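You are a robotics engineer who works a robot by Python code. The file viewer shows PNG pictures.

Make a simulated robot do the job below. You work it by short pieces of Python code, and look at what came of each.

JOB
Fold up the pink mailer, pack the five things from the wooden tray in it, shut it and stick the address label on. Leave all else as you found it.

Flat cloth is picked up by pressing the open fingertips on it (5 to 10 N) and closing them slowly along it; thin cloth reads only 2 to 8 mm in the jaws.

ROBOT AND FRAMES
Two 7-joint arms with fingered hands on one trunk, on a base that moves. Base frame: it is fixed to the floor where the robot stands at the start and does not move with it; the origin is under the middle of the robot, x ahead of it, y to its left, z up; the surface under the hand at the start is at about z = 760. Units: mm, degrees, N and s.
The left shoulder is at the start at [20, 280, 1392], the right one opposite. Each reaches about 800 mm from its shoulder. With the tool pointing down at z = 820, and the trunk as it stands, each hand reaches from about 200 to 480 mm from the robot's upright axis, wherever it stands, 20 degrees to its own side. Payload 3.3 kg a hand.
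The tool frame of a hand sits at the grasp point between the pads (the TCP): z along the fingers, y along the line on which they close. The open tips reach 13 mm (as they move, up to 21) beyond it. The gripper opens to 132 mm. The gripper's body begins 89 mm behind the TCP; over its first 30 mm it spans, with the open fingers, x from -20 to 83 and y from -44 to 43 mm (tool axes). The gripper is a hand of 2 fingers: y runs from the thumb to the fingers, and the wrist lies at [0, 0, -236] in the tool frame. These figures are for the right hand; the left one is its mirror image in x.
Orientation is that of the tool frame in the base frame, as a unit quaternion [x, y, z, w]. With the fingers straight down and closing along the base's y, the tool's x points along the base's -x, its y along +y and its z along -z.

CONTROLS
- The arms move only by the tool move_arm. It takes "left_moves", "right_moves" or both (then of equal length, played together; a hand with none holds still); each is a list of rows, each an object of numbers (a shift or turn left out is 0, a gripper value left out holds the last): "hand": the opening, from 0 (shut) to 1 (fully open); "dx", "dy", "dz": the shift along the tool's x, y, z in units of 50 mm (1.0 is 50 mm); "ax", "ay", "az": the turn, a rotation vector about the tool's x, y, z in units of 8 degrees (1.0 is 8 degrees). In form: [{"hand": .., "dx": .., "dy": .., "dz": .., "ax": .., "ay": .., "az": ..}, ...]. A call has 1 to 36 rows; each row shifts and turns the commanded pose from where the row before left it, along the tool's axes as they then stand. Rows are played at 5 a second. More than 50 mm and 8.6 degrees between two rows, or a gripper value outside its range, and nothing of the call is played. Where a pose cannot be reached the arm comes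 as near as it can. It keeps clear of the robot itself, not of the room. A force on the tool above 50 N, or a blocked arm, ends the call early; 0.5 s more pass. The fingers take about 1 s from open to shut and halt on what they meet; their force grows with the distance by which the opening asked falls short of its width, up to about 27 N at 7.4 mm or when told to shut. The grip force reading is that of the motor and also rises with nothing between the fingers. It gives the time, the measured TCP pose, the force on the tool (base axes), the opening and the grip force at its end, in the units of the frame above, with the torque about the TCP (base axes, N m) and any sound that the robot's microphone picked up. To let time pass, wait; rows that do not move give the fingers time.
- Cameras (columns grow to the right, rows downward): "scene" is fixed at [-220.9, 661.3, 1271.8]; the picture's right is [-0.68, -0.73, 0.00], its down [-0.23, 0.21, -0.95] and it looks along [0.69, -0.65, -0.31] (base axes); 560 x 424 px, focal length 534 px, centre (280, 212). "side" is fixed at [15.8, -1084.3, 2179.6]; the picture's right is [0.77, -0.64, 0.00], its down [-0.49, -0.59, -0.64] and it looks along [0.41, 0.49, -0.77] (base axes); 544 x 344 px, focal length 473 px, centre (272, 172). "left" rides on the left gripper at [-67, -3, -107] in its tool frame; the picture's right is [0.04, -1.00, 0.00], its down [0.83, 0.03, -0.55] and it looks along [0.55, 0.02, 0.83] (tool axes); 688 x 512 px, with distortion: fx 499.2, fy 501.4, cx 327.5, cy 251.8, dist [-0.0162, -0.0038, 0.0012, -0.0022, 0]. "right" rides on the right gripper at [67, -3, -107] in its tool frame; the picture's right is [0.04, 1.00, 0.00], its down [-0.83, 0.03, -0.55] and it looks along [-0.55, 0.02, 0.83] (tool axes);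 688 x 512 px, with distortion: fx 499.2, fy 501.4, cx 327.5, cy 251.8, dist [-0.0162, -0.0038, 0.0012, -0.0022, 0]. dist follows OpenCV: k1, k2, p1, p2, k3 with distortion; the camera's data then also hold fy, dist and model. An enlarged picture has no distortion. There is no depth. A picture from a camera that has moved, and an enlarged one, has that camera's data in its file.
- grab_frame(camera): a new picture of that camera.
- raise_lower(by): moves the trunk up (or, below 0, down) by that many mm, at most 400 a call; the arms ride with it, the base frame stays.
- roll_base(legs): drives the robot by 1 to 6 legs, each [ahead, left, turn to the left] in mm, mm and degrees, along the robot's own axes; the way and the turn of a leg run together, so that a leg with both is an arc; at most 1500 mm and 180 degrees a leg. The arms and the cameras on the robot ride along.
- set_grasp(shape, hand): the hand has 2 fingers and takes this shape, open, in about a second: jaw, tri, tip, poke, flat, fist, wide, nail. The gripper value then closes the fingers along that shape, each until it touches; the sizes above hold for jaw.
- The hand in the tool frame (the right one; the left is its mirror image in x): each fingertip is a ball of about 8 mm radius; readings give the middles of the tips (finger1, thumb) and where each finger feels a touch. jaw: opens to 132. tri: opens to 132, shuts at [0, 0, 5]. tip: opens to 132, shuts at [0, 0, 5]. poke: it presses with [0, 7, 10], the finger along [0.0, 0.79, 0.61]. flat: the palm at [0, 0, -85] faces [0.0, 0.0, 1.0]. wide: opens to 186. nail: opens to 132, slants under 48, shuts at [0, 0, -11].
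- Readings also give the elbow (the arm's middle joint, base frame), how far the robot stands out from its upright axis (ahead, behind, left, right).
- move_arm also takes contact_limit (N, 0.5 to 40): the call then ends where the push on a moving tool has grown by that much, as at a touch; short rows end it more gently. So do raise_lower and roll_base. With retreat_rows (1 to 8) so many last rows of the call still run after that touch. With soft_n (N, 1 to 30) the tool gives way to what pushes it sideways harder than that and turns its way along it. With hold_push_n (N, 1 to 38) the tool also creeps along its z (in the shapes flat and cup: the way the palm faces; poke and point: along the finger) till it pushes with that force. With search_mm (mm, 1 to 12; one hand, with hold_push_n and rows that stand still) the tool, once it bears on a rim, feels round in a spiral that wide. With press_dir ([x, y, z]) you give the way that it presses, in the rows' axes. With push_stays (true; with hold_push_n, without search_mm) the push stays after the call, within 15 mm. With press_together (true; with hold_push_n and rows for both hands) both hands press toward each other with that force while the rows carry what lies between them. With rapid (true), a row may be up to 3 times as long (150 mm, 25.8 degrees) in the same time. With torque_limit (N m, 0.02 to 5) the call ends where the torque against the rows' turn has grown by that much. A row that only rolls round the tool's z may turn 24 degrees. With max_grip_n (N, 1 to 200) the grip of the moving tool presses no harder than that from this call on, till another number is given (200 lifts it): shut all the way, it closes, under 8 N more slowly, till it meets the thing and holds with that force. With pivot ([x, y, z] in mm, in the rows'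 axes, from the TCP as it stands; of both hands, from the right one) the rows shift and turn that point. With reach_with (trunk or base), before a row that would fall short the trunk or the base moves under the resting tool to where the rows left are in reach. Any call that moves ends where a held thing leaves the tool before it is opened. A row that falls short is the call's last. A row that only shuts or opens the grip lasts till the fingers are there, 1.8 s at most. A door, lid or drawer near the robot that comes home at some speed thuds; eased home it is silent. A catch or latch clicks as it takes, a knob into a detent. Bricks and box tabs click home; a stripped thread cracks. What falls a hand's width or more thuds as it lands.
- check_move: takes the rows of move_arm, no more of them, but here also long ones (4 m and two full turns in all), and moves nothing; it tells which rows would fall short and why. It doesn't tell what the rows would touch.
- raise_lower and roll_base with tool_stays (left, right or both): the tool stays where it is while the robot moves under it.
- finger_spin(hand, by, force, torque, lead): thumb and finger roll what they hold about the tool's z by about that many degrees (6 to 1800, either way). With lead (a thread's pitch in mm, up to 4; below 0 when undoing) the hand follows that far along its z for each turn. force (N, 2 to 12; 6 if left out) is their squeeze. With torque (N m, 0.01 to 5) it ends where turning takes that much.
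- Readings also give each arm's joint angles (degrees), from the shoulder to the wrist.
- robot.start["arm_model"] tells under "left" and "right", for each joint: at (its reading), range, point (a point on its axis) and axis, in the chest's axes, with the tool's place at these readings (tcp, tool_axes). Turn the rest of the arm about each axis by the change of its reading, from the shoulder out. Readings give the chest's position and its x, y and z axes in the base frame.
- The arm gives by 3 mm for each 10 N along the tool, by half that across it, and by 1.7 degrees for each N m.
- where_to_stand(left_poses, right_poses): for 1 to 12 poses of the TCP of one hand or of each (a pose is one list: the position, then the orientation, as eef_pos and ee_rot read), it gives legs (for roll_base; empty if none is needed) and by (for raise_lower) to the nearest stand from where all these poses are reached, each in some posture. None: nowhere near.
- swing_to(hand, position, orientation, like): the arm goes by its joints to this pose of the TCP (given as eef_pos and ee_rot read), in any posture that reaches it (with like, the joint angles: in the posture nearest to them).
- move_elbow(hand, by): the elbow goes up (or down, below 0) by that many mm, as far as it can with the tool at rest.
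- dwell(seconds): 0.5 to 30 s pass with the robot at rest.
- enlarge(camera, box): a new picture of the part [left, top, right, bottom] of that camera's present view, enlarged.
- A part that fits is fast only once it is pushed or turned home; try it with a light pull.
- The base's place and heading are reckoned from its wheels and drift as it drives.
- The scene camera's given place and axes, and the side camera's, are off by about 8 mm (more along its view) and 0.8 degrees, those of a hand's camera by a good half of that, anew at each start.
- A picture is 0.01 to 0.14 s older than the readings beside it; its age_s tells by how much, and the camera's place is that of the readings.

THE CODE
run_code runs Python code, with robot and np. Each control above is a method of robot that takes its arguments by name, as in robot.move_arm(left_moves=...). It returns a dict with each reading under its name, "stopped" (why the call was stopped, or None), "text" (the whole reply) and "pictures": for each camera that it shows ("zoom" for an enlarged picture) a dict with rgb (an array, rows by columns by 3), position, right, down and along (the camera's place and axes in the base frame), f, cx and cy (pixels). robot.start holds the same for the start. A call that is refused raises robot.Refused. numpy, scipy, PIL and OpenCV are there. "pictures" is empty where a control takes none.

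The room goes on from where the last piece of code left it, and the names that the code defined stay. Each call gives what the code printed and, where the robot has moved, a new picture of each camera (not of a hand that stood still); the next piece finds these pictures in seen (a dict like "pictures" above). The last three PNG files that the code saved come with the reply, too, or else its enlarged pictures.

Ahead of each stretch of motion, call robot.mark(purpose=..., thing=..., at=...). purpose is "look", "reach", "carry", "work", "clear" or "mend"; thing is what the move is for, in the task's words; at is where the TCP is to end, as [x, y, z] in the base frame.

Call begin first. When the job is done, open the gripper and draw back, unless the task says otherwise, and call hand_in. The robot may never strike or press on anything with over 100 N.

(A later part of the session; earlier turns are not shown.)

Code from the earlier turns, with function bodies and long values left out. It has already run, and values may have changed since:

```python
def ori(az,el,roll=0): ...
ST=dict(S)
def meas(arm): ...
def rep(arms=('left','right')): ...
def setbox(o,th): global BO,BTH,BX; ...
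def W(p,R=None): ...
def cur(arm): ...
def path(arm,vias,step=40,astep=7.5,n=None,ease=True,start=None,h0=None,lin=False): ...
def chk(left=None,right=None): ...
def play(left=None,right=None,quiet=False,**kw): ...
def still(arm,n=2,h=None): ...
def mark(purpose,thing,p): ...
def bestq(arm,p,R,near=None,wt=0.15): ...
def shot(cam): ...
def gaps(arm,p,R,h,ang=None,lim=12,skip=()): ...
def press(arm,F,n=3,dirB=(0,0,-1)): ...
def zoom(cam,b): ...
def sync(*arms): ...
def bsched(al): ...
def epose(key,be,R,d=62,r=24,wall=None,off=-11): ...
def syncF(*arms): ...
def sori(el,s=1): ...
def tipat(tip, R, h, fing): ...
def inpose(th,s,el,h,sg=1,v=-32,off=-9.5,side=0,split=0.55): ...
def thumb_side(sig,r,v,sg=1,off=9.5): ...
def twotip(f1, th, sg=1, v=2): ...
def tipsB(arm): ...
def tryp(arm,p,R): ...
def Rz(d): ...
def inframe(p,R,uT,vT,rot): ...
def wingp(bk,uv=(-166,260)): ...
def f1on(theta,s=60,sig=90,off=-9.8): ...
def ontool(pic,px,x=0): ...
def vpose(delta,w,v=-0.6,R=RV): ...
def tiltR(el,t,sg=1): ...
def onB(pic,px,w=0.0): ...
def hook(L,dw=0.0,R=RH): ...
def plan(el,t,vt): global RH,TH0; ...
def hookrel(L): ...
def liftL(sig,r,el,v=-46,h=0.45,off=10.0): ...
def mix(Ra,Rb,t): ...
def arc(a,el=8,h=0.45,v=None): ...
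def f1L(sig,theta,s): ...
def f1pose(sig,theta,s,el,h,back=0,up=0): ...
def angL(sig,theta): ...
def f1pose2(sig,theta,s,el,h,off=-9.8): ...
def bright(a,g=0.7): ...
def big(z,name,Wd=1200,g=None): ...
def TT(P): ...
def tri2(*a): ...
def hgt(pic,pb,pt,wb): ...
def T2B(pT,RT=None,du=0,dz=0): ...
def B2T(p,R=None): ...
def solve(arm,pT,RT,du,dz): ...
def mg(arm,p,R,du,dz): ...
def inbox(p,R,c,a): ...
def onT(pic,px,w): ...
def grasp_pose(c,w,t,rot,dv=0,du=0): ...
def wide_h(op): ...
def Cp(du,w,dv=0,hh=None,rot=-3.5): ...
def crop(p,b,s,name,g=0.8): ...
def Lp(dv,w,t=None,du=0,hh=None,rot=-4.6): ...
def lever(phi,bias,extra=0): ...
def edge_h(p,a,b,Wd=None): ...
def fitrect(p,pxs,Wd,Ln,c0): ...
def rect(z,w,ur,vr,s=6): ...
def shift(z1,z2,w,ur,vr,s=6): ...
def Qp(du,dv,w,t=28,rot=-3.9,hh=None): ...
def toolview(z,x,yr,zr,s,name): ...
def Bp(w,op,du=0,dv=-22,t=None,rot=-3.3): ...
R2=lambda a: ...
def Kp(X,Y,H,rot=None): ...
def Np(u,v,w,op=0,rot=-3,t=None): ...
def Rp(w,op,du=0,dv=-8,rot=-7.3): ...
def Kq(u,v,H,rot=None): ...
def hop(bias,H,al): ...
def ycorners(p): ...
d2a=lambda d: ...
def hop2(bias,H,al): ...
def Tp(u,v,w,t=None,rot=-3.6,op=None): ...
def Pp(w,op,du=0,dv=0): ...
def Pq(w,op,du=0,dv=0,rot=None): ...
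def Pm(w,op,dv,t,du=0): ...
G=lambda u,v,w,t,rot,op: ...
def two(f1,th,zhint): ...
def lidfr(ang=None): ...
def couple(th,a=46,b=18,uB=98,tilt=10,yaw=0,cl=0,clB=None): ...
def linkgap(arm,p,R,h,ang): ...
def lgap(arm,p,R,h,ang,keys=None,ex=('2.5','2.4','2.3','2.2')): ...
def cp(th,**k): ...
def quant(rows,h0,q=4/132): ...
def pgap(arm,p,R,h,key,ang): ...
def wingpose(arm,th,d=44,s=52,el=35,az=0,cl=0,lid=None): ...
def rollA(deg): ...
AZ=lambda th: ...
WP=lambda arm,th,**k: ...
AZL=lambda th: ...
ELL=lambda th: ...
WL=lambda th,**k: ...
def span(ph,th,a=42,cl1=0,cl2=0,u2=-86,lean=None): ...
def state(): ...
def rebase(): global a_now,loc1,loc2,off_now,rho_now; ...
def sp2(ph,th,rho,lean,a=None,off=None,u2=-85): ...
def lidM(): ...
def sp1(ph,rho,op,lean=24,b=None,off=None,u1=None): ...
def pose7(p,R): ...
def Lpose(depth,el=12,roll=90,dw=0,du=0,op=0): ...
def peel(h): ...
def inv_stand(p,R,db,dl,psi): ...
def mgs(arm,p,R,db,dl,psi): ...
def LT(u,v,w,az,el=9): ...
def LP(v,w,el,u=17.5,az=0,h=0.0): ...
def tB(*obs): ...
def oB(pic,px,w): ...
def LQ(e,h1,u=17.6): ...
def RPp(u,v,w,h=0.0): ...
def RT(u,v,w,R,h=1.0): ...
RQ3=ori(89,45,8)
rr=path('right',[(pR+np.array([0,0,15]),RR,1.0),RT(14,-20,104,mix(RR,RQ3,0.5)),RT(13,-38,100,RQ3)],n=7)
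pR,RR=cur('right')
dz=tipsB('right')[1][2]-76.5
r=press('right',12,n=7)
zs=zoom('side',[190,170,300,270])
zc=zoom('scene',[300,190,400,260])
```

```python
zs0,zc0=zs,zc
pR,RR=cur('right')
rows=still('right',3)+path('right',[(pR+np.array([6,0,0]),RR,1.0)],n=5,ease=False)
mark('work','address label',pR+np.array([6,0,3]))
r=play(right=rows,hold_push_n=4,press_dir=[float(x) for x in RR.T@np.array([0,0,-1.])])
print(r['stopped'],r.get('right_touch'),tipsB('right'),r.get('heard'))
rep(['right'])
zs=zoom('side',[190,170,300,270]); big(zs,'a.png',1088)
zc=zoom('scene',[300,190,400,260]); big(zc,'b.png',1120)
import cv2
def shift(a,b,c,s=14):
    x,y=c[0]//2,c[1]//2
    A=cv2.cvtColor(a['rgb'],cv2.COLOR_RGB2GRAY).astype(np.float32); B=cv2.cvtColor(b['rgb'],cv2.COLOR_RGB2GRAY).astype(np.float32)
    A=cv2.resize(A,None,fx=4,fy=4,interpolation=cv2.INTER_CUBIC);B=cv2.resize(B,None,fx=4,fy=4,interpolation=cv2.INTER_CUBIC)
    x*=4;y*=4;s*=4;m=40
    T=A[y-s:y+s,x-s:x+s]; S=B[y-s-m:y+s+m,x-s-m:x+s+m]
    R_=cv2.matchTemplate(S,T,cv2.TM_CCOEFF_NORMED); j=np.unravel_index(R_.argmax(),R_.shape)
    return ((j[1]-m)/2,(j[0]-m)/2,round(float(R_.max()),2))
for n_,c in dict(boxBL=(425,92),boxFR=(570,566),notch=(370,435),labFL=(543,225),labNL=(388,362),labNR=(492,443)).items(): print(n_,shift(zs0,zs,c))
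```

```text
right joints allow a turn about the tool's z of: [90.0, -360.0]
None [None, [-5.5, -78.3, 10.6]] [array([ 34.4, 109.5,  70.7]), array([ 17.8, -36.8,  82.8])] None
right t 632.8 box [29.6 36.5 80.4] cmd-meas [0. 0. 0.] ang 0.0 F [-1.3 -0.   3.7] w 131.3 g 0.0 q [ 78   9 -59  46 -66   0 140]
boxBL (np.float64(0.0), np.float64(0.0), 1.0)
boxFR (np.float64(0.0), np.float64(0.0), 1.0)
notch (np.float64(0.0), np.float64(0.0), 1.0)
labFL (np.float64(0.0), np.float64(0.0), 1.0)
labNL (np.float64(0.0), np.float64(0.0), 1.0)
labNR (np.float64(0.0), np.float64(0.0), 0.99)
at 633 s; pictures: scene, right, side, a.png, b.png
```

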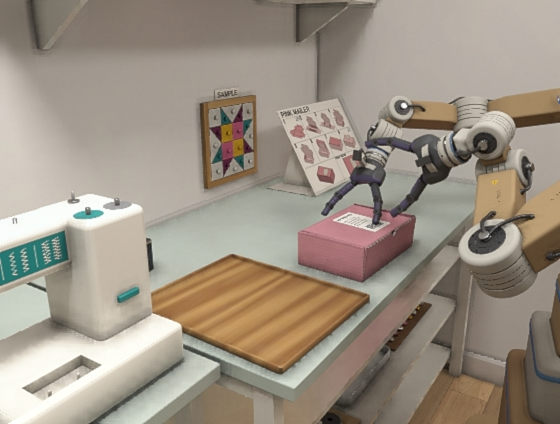

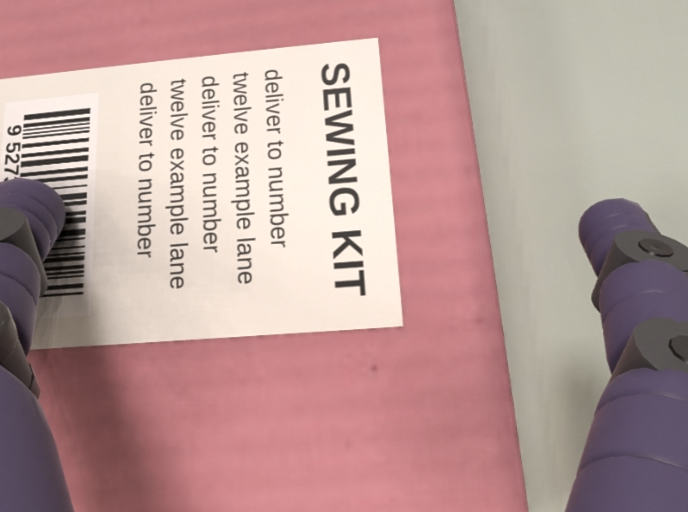

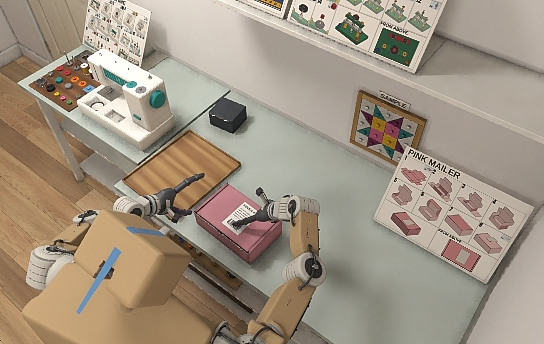

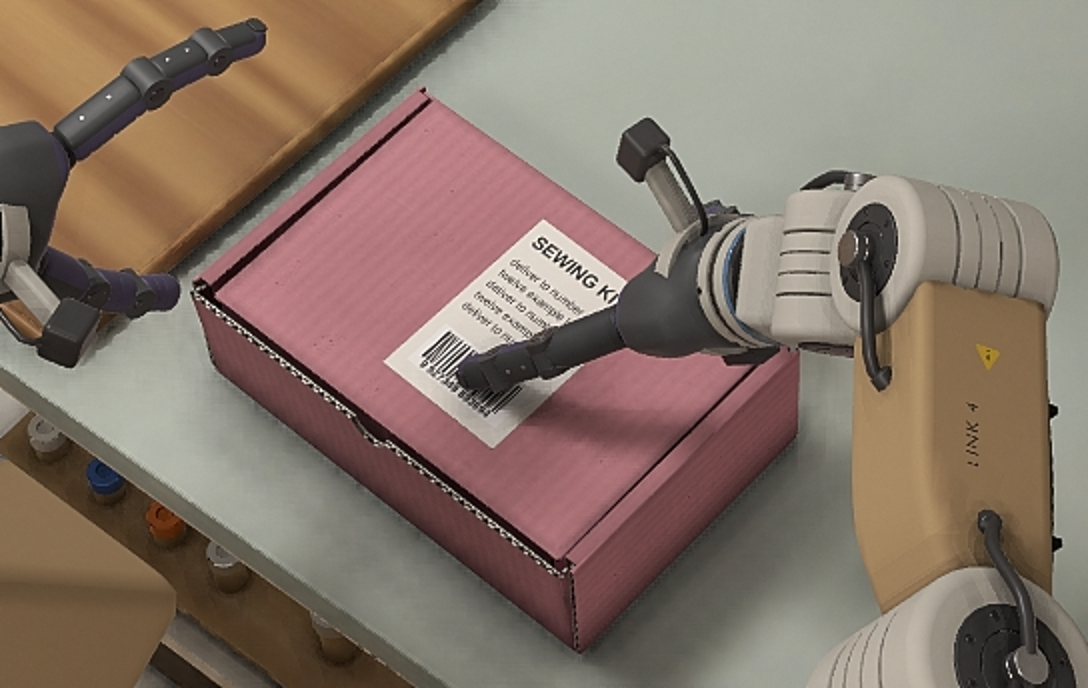

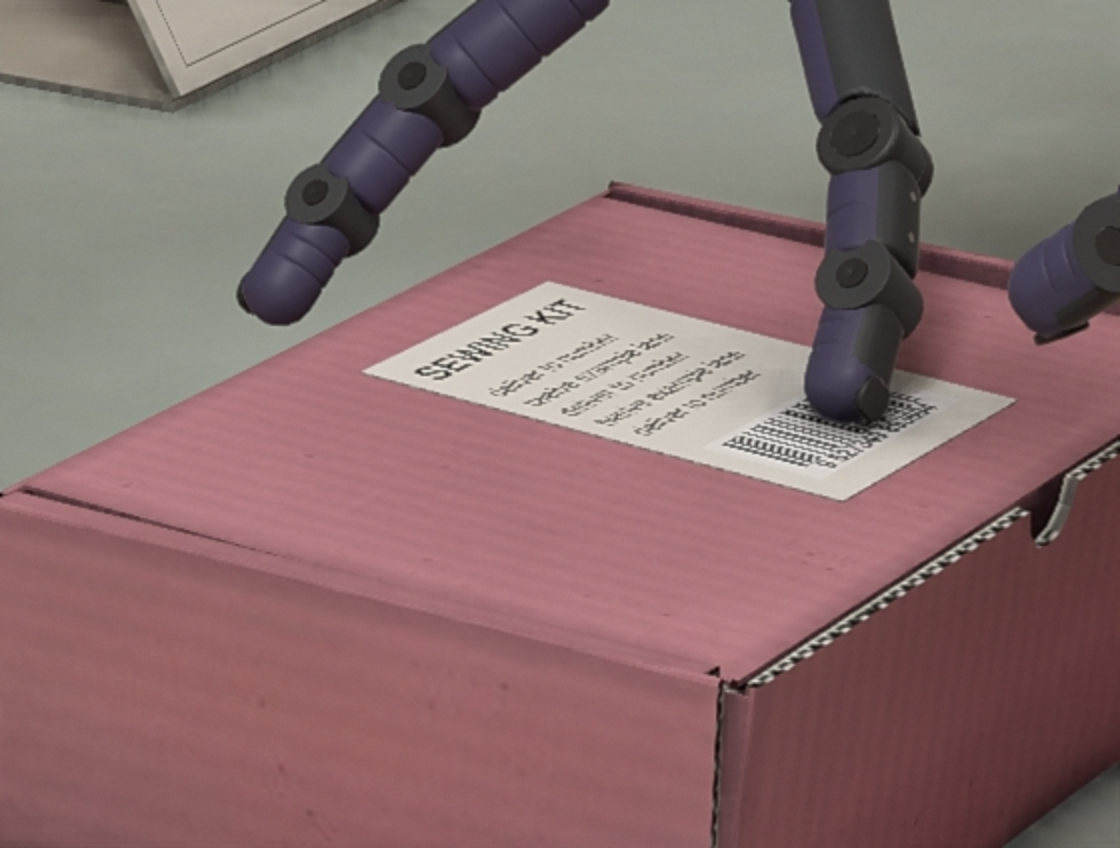

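```python
zs0,zc0=zs,zc
pR,RR=cur('right'); t0=pR+RR@np.array([0,-75,5.]); print(t0)
Ra=ori(82,45,11)
rows=path('right',[RT(16,20,t0[2]+1.7,Ra)],n=8)
chk(right=rows); print([gaps('right',*x,lim=12) for x in rows[::3]])
mark('work','address label',rows[-1][0])
r=play(right=rows,hold_push_n=6,press_dir=[float(x) for x in RR.T@np.array([0,0,-1.])])
print(r['stopped'],r.get('right_touch'),tipsB('right'),r.get('heard'))
rep(['right'])
zs=zoom('side',[190,170,300,270]); big(zs,'a.png',1088)
for n_,c in dict(boxBL=(425,92),boxFR=(570,566),notch=(370,435),labFL=(543,225),labNL=(388,362),labNR=(492,443)).items(): print(n_,shift(zs0,zs,c))
```

```text
[ 17.63144514 -37.66907884  82.95647868]
right_moves 8 every row is in reach
right fingertips at the last pose, as now bent (base frame): [[681.0, -311.0, 826.0], [535.0, -299.0, 845.0]]
[{'lid': (-2.0, 't2.5')}, {'lid': (-1.7, 't2.5')}, {'lid': (-1.3, 't2.5')}]
right joints allow a turn about the tool's z of: [30.0, -360.0]
None [None, [-5.4, -80.2, 9.6]] [array([ 55.9, 158.5,  61.3]), array([17.4, 15.3, 83.6])] None
right t 634.9 box [40.2 87.8 75.3] cmd-meas [0. 0. 0.] ang 0.0 F [ 1.  -3.   6.8] w 132.3 g 0.1 q [ 86   0 -75  16 -59  20 140]
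boxBL (np.float64(0.0), np.float64(0.0), 1.0)
boxFR (np.float64(0.0), np.float64(0.0), 1.0)
notch (np.float64(0.0), np.float64(0.0), 1.0)
labFL (np.float64(0.0), np.float64(0.0), 1.0)
labNL (np.float64(0.0), np.float64(0.0), 1.0)
labNR (np.float64(0.0), np.float64(0.0), 0.96)
at 635 s; pictures: scene, right, side, a.png
```

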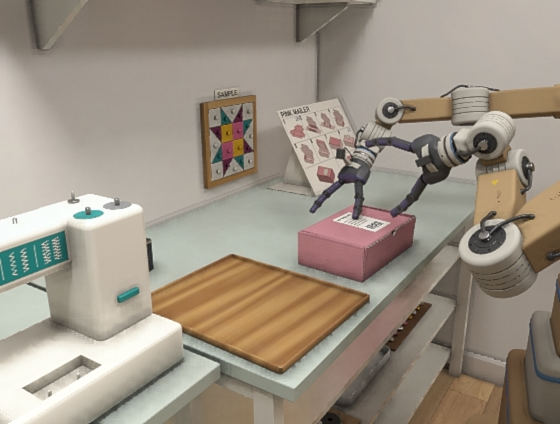

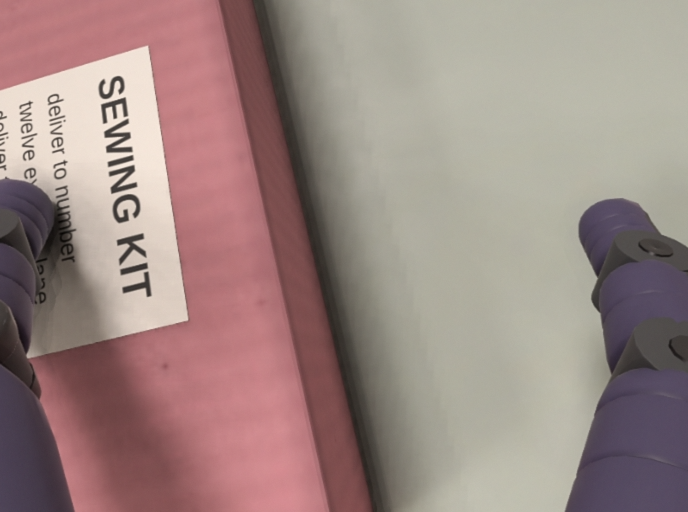

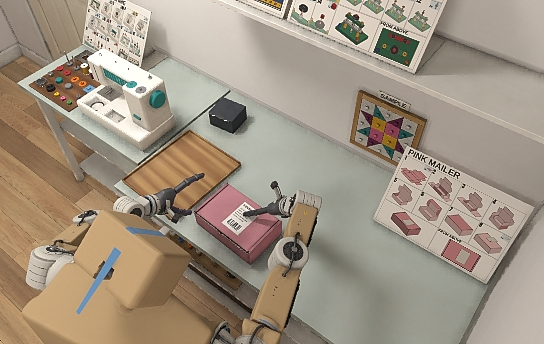

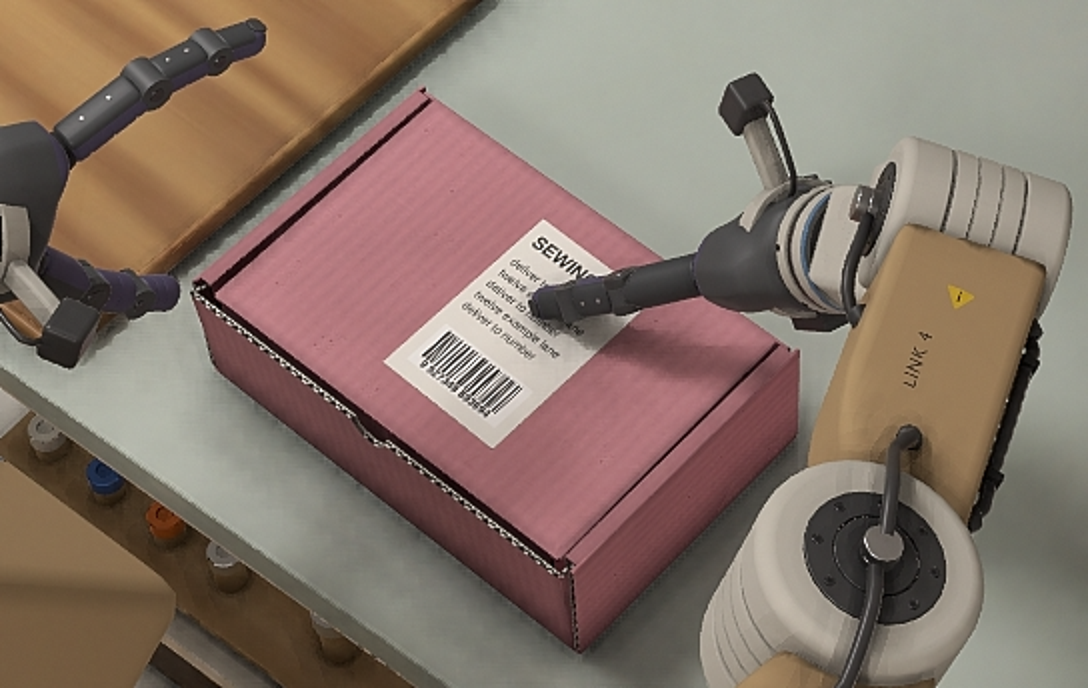

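```python
zs0,zc0=zs,zc
pR,RR=cur('right'); t0=pR+RR@np.array([0,-75,5.]); print(t0)
Rb=ori(75,45,22)
rows=[RT(t0[0],t0[1]-0.7*k,t0[2],mix(RR,Rb,k/4)) for k in range(1,5)]+[RT(t0[0],t0[1]-2.8-1.5*k,t0[2],Rb) for k in range(1,5)]
chk(right=rows); print([gaps('right',*x,lim=25) for x in rows[3::4]])
mark('work','address label',rows[-1][0])
r=play(right=rows,hold_push_n=3.5,press_dir=[float(x) for x in RR.T@np.array([0,0,-1.])])
print(r['stopped'],r.get('right_touch'),tipsB('right'),r.get('heard'))
rep(['right'])
zs=zoom('side',[190,170,300,270]); big(zs,'a.png',1088)
zc=zoom('scene',[300,190,400,260]); big(zc,'b.png',1120)
for n_,c in dict(boxBL=(425,92),boxFR=(570,566),notch=(370,435),labFL=(543,225),labNL=(388,362),labNR=(492,443)).items(): print(n_,shift(zs0,zs,c))
```

```text
[16.94090167 16.69109933 82.45411024]
right_moves 8 every row is in reach
right fingertips at the last pose, as now bent (base frame): [[661.0, -350.0, 805.0], [524.0, -301.0, 843.0]]
[{'back': (17.2, 'f0.3'), 'lid': (-3.5, 't2.5'), 'beR': (19.1, 'f0.4'), 'wingR': (18.7, 'f0.4'), 'sideR': (17.1, 'f0.3'), 'stripR': (19.8, 'f0.3'), 'inR': (20.0, 'f0.3')}, {'back': (12.3, 'f0.4'), 'lid': (-3.4, 't2.5'), 'beR': (14.3, 'f0.4'), 'wingR': (13.6, 'f0.4'), 'sideR': (12.9, 'f0.4'), 'stripR': (15.4, 'f0.4'), 'inR': (15.4, 'f0.4')}]
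right joints allow a turn about the tool's z of: [50.0, -310.0]
None None [array([ 83.1, 148.6,  46.7]), array([15.7, 22. , 86.4])] None
right t 637.5 box [53.4 85.2 70.1] cmd-meas [0. 0. 0.] ang 0.0 F [ 0.7 -0.  -0.5] w 132.2 g 0.0 q [ 82  -4 -47   0 -61  -1 127]
boxBL (np.float64(0.0), np.float64(0.0), 1.0)
boxFR (np.float64(0.0), np.float64(0.0), 1.0)
notch (np.float64(0.0), np.float64(0.0), 1.0)
labFL (np.float64(0.0), np.float64(0.0), 1.0)
labNL (np.float64(0.0), np.float64(0.0), 1.0)
labNR (np.float64(0.0), np.float64(0.0), 1.0)
at 638 s; pictures: scene, right, side, a.png, b.png
```

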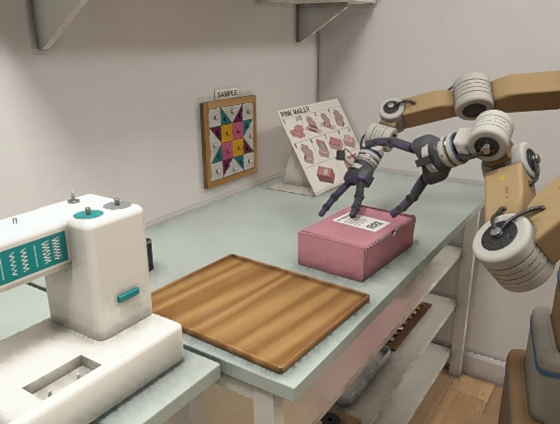

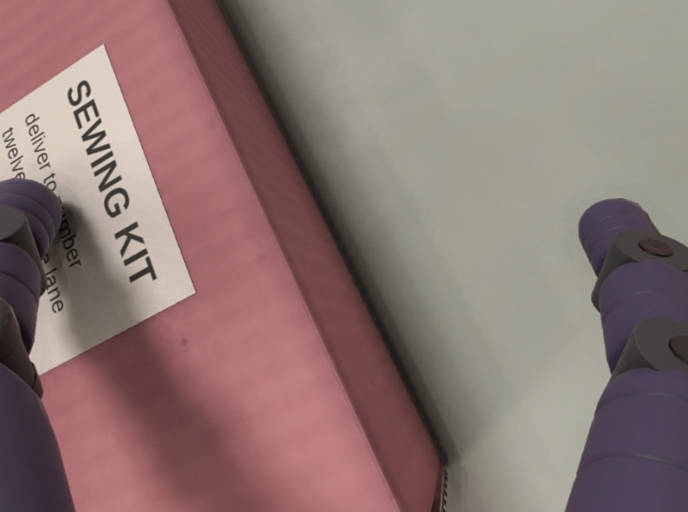

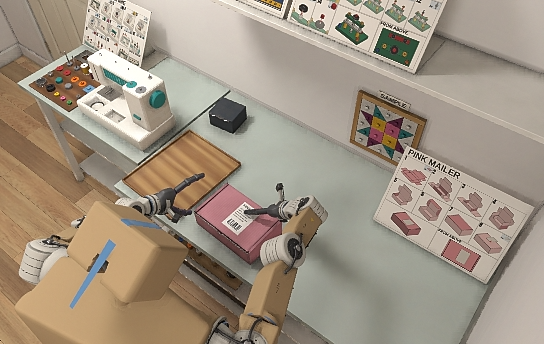

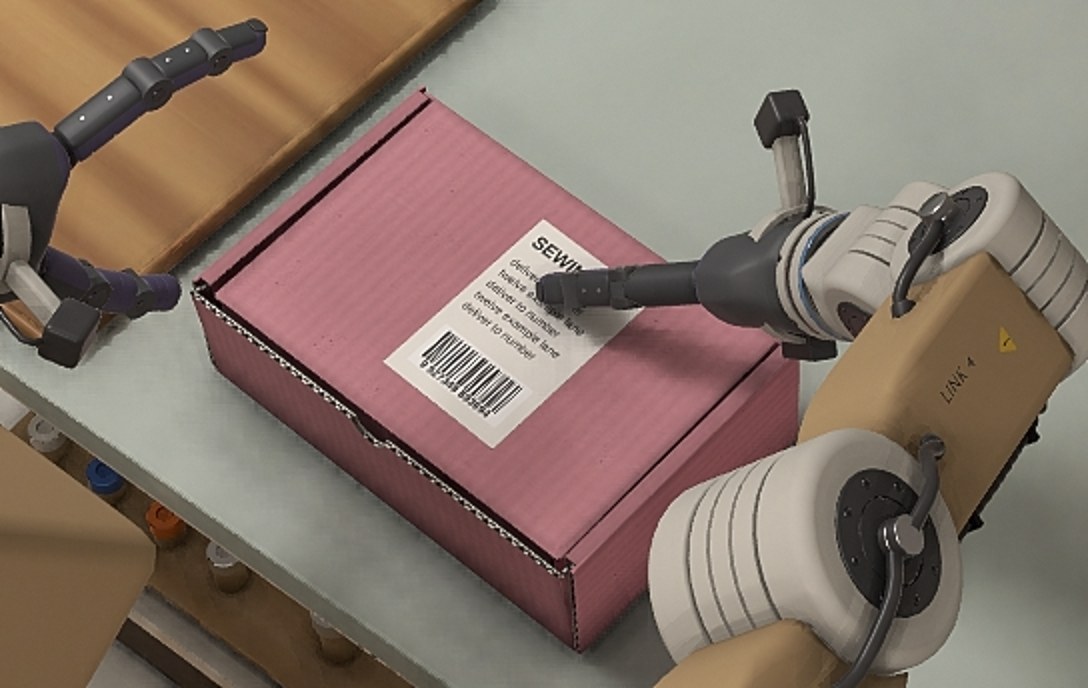

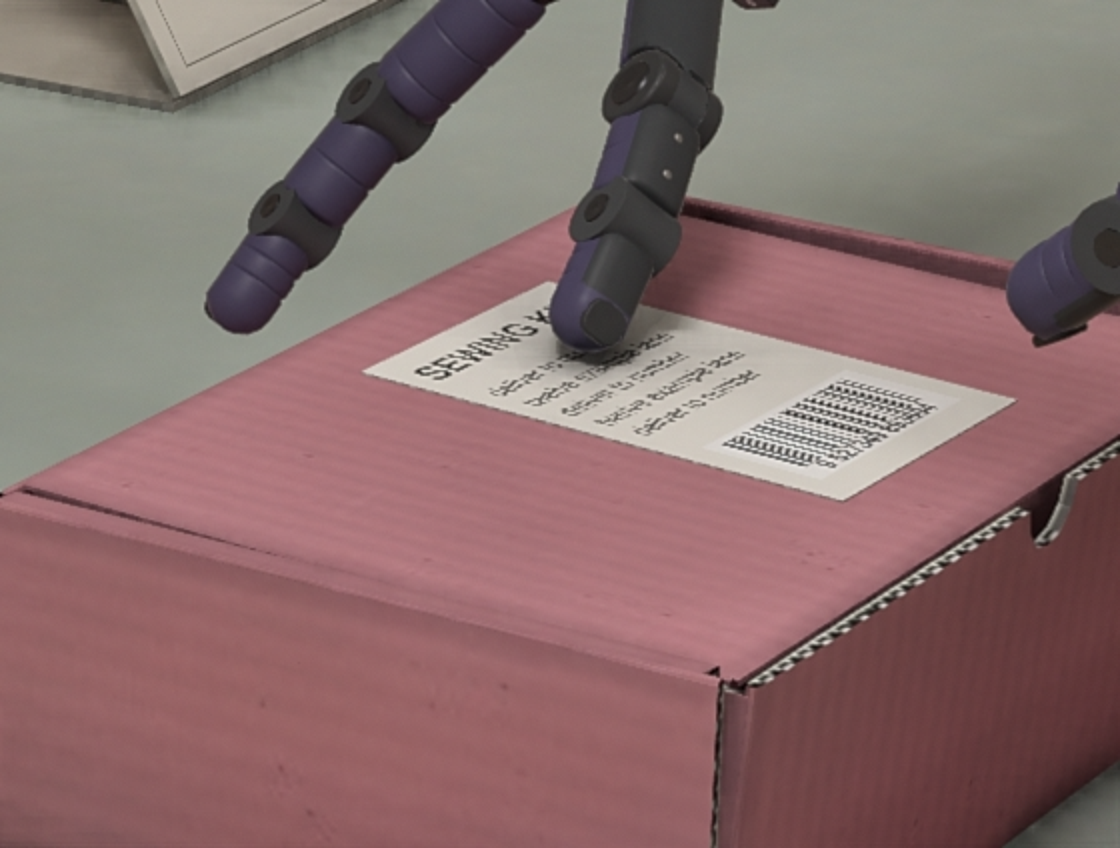

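```python
print(r['text'])
pR,RR=cur('right'); print(pR,RR.round(2),(RR.T@np.array([0,0,-1.])).round(2))
c=robot.check_move(right_moves=[{'dx':0.0}]); print(c['text'])
print(np.round(B2T(W(pR)) if False else W(pR),1))
```

```text
time: 637.5
left_eef_pos: [395.9, -218.4, 983.0]
left_ee_rot: [0.589, 0.624, 0.373, 0.353]
left_contact_force: [0.1, 0.1, 1.4]
left_moment: [-0.01, 0.01, 0.0]
left_width: 130.5
left_grasp_force: 0.0
left_shape: jaw
left_fingertips: [[0.3, 73.6, 5.2], [-0.3, -74.6, 4.3]]
left_joint angles: [44.2, 23.3, -64.0, 137.4, 82.3, -91.8, -28.5]
left_elbow: [66.8, -110.5, 950.1]
right_eef_pos: [605.9, -322.4, 832.7]
right_ee_rot: [0.772, 0.513, 0.209, -0.313]
right_contact_force: [0.1, -0.7, -0.5]
right_moment: [0.01, -0.02, -0.01]
right_width: 132.2
right_grasp_force: 0.0
right_shape: jaw
right_fingertips: [[0.0, 73.6, 5.1], [0.1, -75.2, 5.5]]
right_joint angles: [81.6, -4.1, -46.6, -0.1, -61.0, -0.9, 127.2]
right_elbow: [427.7, -617.4, 1110.7]
right joints allow a turn about the tool's z of: [50.0, -310.0]
trunk travel left (down, up): [-429.0, 332.0]
robot x, y, heading: [37.3, -546.0, 26.6]
stands out: [675.0, 303.0, 444.0, 340.0]
chest position: [50.5, -538.4, 1146.6]
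chest axes: [[0.8946, 0.4446, -0.0449], [-0.4451, 0.8955, -0.0004], [0.04, 0.0203, 0.999]]
[53.42077838 85.21567026 70.1       ] [[-0.57  0.45 -0.68]
 [ 0.51  0.85  0.14]
 [ 0.64 -0.27 -0.72]] [-0.64  0.27  0.72]
every row is in reach
right fingertips at the last pose, as now bent (base frame): [[672.0, -341.0, 810.0], [535.0, -299.0, 850.0]]
[ 605.9 -322.4  832.7]
at 638 s; pictures: scene, side
```

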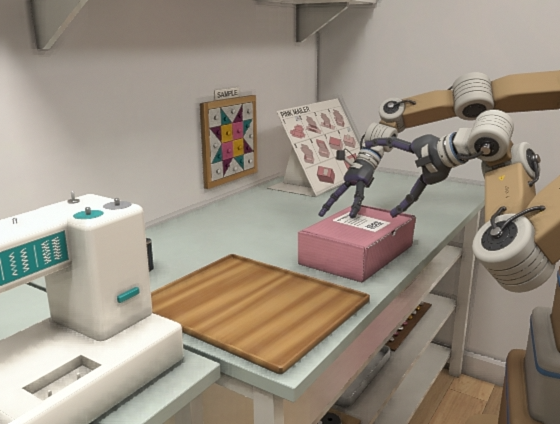

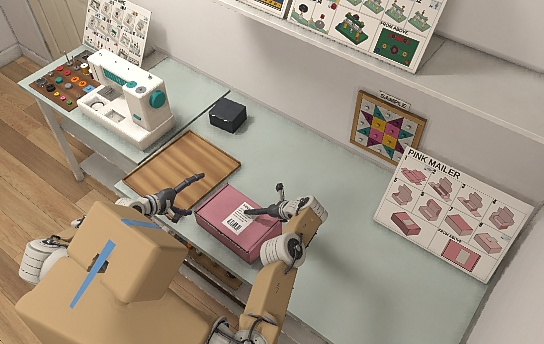

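```python
zs0,zc0=zs,zc
sync('right'); pR,RR=cur('right')
d=np.array([5.5,-6.5,0])
rows=still('right',3)+path('right',[(pR+d,RR,1.0)],n=6,ease=False)
chk(right=rows)
mark('work','address label',pR+d+np.array([0,0,-3]))
r=play(right=rows,hold_push_n=3.5,press_dir=[float(x) for x in RR.T@np.array([0,0,-1.])])
print(r['stopped'],r.get('right_touch'),tipsB('right'),r.get('heard'))
rep(['right'])
zs=zoom('side',[190,170,300,270]); big(zs,'a.png',1088)
zc=zoom('scene',[300,190,400,260]); big(zc,'b.png',1120)
for n_,c in dict(boxBL=(425,92),boxFR=(570,566),notch=(370,435),labFL=(543,225),labNL=(388,362),labNR=(492,443)).items(): print(n_,shift(zs0,zs,c))
```

```text
right_moves 9 every row is in reach
right fingertips at the last pose, as now bent (base frame): [[667.0, -347.0, 810.0], [530.0, -306.0, 850.0]]
right hand out of reach, approached as far as the arm can: row 6 (row 6: joint 4 at its end (1 is at the shoulder); short by 1.0 mm and 0.0 degrees)|right joints allow a turn about the tool's z of: [40.0, -290.0]
None [None, [-4.1, -73.4, 9.8]] [array([ 85.7, 145.5,  43.3]), array([20.9, 19. , 85. ])] None
right t 639.2 box [56.4 82.3 67.4] cmd-meas [0. 0. 0.] ang 0.0 F [-0.5  0.9  2. ] w 131.7 g 0.0 q [ 81  -3 -46   2 -62  -1 127]
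boxBL (np.float64(0.0), np.float64(0.0), 1.0)
boxFR (np.float64(0.0), np.float64(0.0), 1.0)
notch (np.float64(0.0), np.float64(0.0), 1.0)
labFL (np.float64(0.0), np.float64(0.0), 1.0)
labNL (np.float64(0.0), np.float64(0.0), 1.0)
labNR (np.float64(0.0), np.float64(0.0), 1.0)
at 639 s; pictures: scene, right, side, a.png, b.png
```

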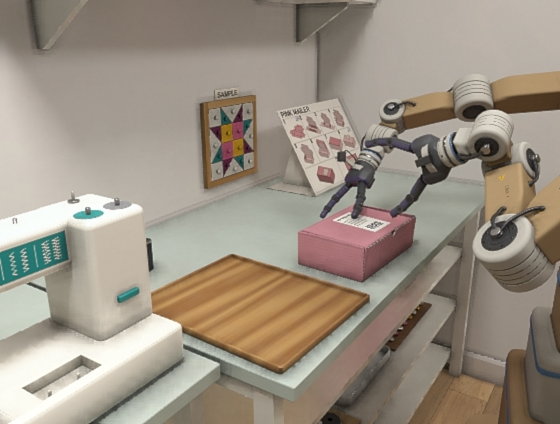

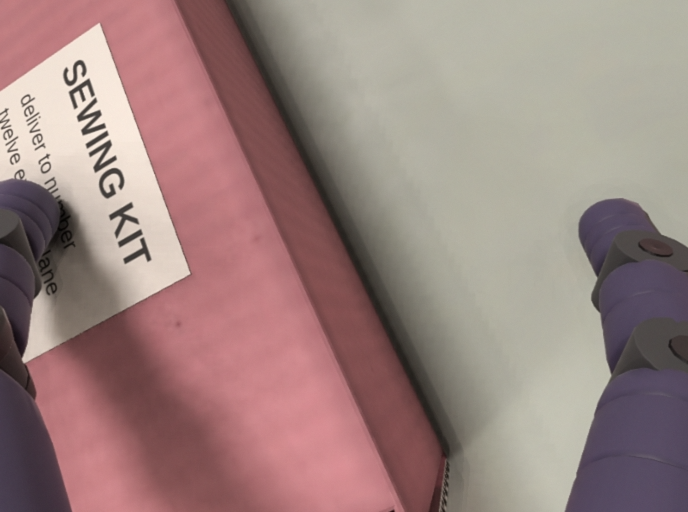

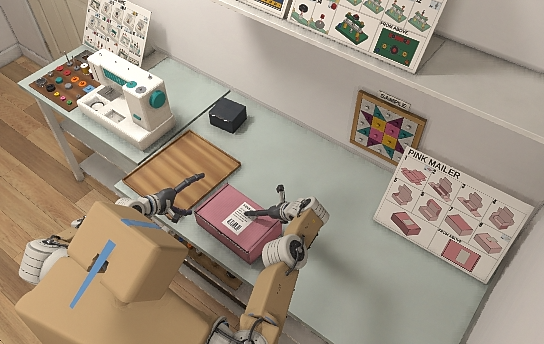

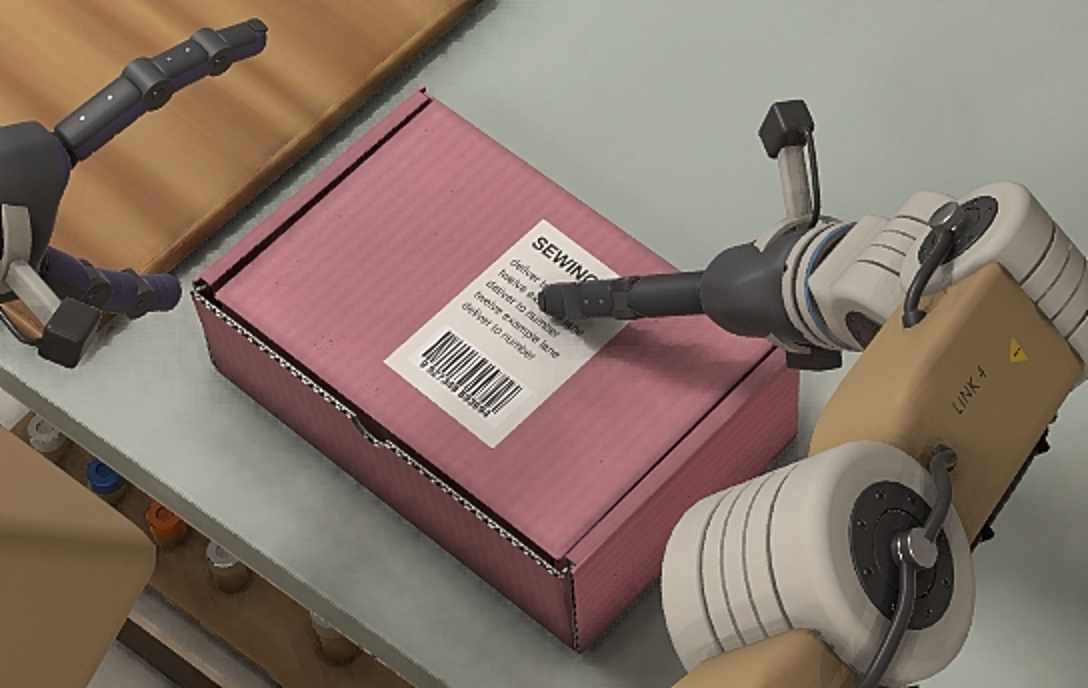

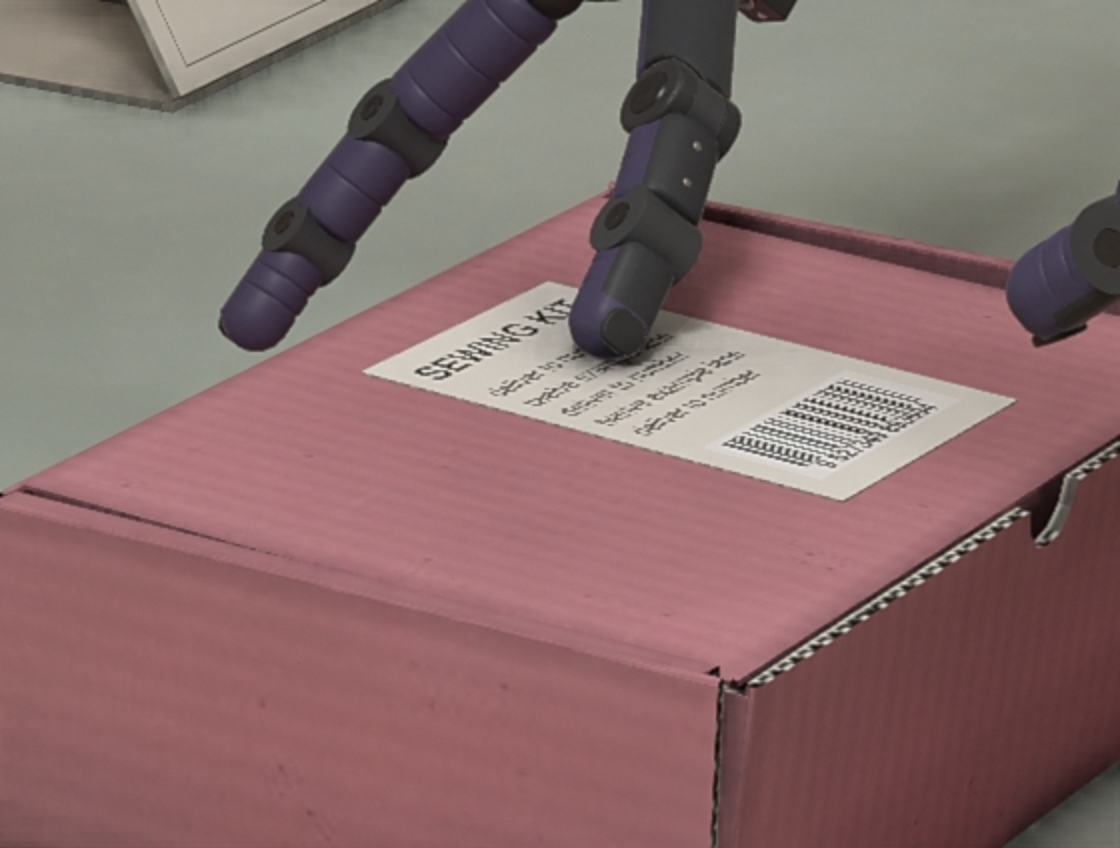

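```python
pR,RR=cur('right')
d=np.array([7,-6,-0.5])
rows=path('right',[(pR+d,RR,1.0)],n=5,ease=False)+[(pR+d,RR,1.0)]*2
r=play(right=rows,contact_limit=8)
print(r['stopped'],r.get('right_touch'),tipsB('right'),r.get('heard'))
rep(['right'])
zs=zoom('side',[190,170,300,270]); big(zs,'a.png',1088)
zc=zoom('scene',[300,190,400,260]); big(zc,'b.png',1120)
for n_,c in dict(boxBL=(425,92),boxFR=(570,566),notch=(370,435),labFL=(543,225),labNL=(388,362),labNR=(492,443)).items(): print(n_,shift(zs0,zs,c))
```

```text
right joints allow a turn about the tool's z of: [40.0, -300.0]
None [None, [-5.0, -74.4, 10.2]] [array([ 88.4, 142.2,  42.6]), array([22.2, 16.5, 84.5])] None
right t 640.9 box [59.3 79.1 67.3] cmd-meas [ 4.1 -2.8 -0.4] ang 0.8 F [0.8 1.  1.3] w 132.0 g 0.0 q [ 81  -3 -44   0 -63  -2 126]
boxBL (np.float64(0.0), np.float64(0.0), 1.0)
boxFR (np.float64(0.0), np.float64(0.0), 1.0)
notch (np.float64(0.0), np.float64(0.0), 1.0)
labFL (np.float64(0.0), np.float64(0.0), 1.0)
labNL (np.float64(0.0), np.float64(0.0), 1.0)
labNR (np.float64(0.0), np.float64(0.0), 1.0)
at 641 s; pictures: scene, right, side, a.png, b.png
```

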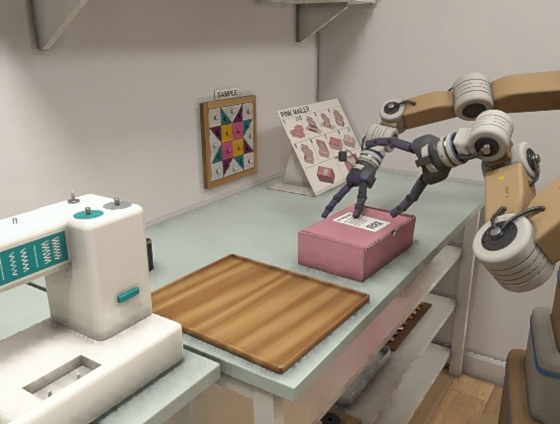

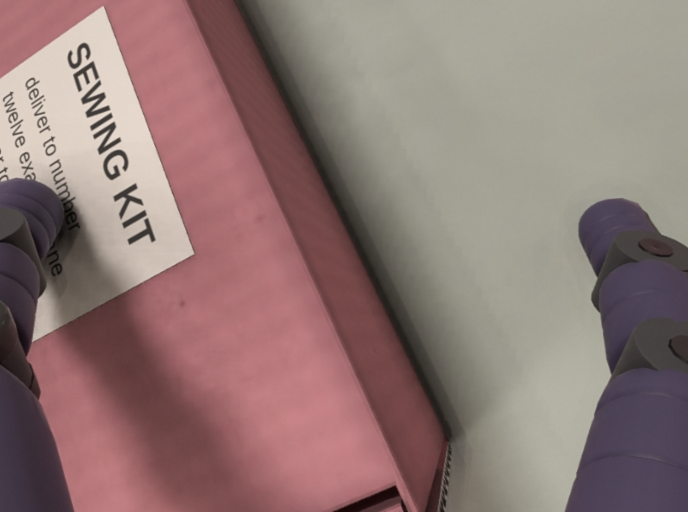

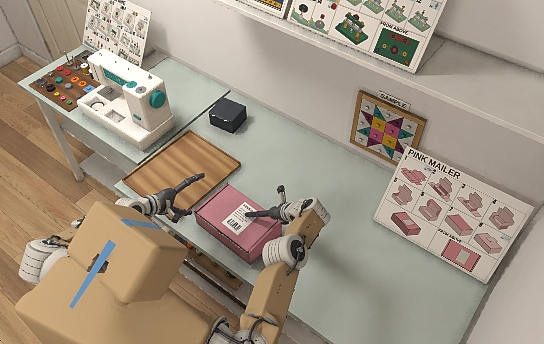

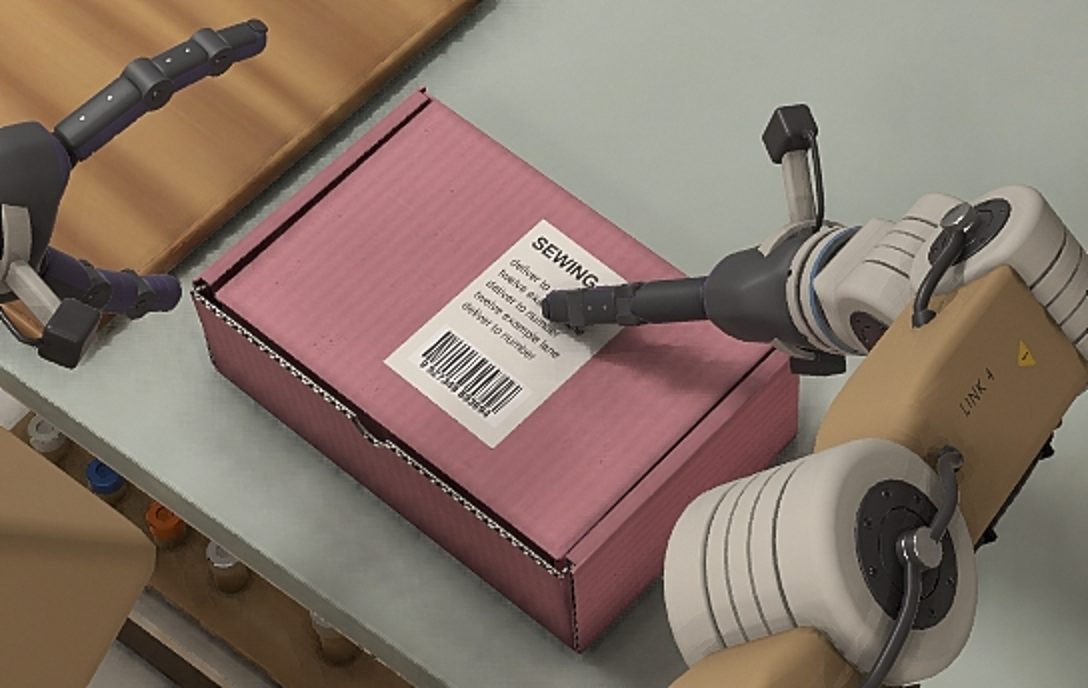

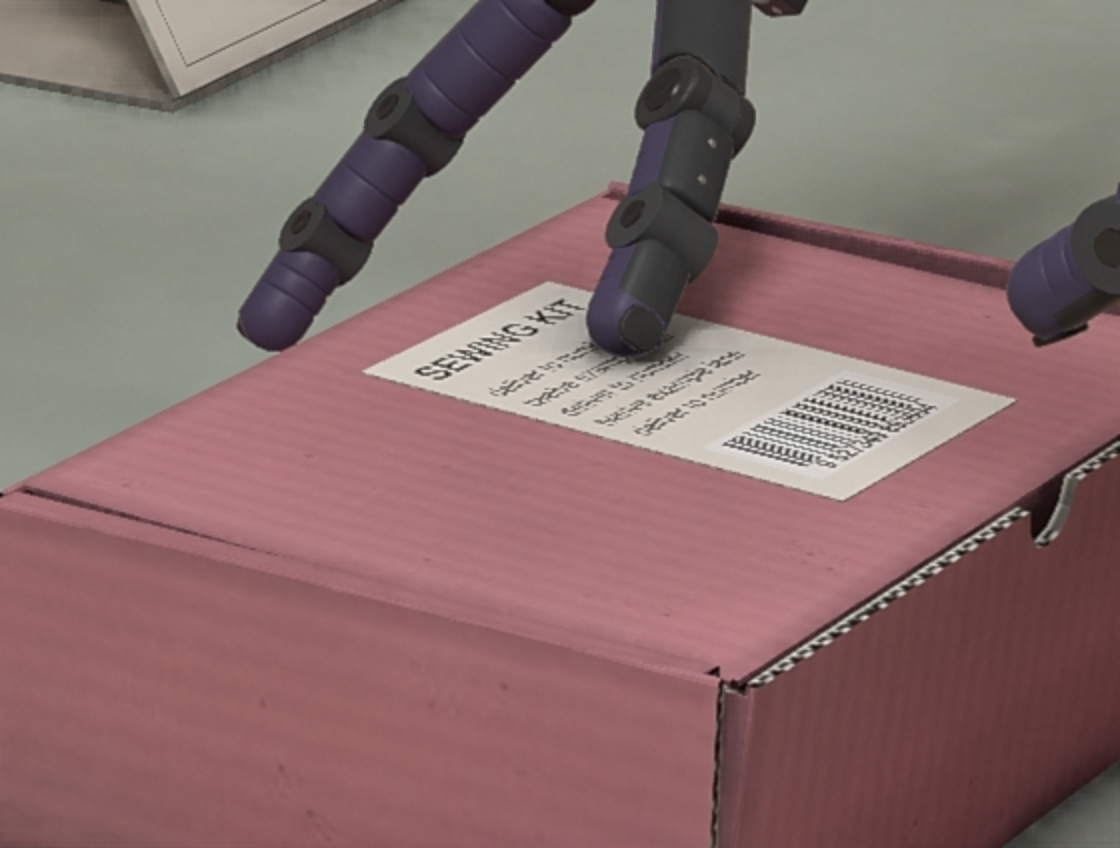

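```python
sync('right'); pR,RR=cur('right')
fin=np.array([170,40,240.]); Rf=ori(62,48,6)
rows=path('right',[(pR+np.array([4,0,45]),RR,1.0),(fin,Rf,1.0)],n=10)
chk(right=rows); print([min([g[0] for g in gaps('right',*x,lim=90).values()] or [99]) for x in rows])
mark('clear','pink mailer',fin)
r=play(right=rows)
print(r['stopped'],tipsB('right'),tipsB('left'),r.get('heard'))
rep()
print('left gap',min([g[0] for g in gaps('left',*meas('left')[:2],1.0,lim=150).values()] or [150]))
zs=zoom('side',[190,170,300,270]); big(zs,'a.png',1088)
zc=zoom('scene',[285,190,425,296]); big(zc,'b.png',1120)
pr=shot('right'); big(pr,'c.png',1376)
```

```text
right_moves 10 right hand would fall short: row 1, 2, 3, 4, 5, 6, 7, 8, 9, 10 (row 1: joint 4 at its end (1 is at the shoulder); short by 7.0 mm and 1.0 degrees; another posture of the arm reaches the last pose; with reach_with the robot looks for a place from which the rows are in reach)
right fingertips at the last pose, as now bent (base frame): [[652.0, -471.0, 993.0], [514.0, -418.0, 1002.0]]
[14.1, 37.8, 55.8, 66.4, 79.7, 99, 99, 99, 99, 99]
right hand out of reach, approached as far as the arm can: row 1 (row 1: joint 4 at its end (1 is at the shoulder); short by 7.0 mm and 1.0 degrees)|right joints allow a turn about the tool's z of: [50.0, -310.0]
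None [array([ 89.8, 142.9,  47.9]), array([26.8, 16.3, 92.2])] [array([-83.8, -60.5, 281.8]), array([ -93. , -130.5,  151.5])] None
left t 641.6 box [-88.9 -99.4 219.3] cmd-meas [-1.1 -0.6  0.7] ang 0.1 F [0.1 0.4 0.1] w 130.5 g 0.1 q [ 44  23 -64 137  83 -91 -30]
right t 641.6 box [61.3 79.6 72.8] cmd-meas [108.7 -39.6 167.2] ang 14.0 F [-0.1 -0.1  0.9] w 131.0 g 0.0 q [ 82  -3 -52   2 -64   3 130]
left gap 150
at 642 s; pictures: scene, right, side, a.png, b.png, c.png
```

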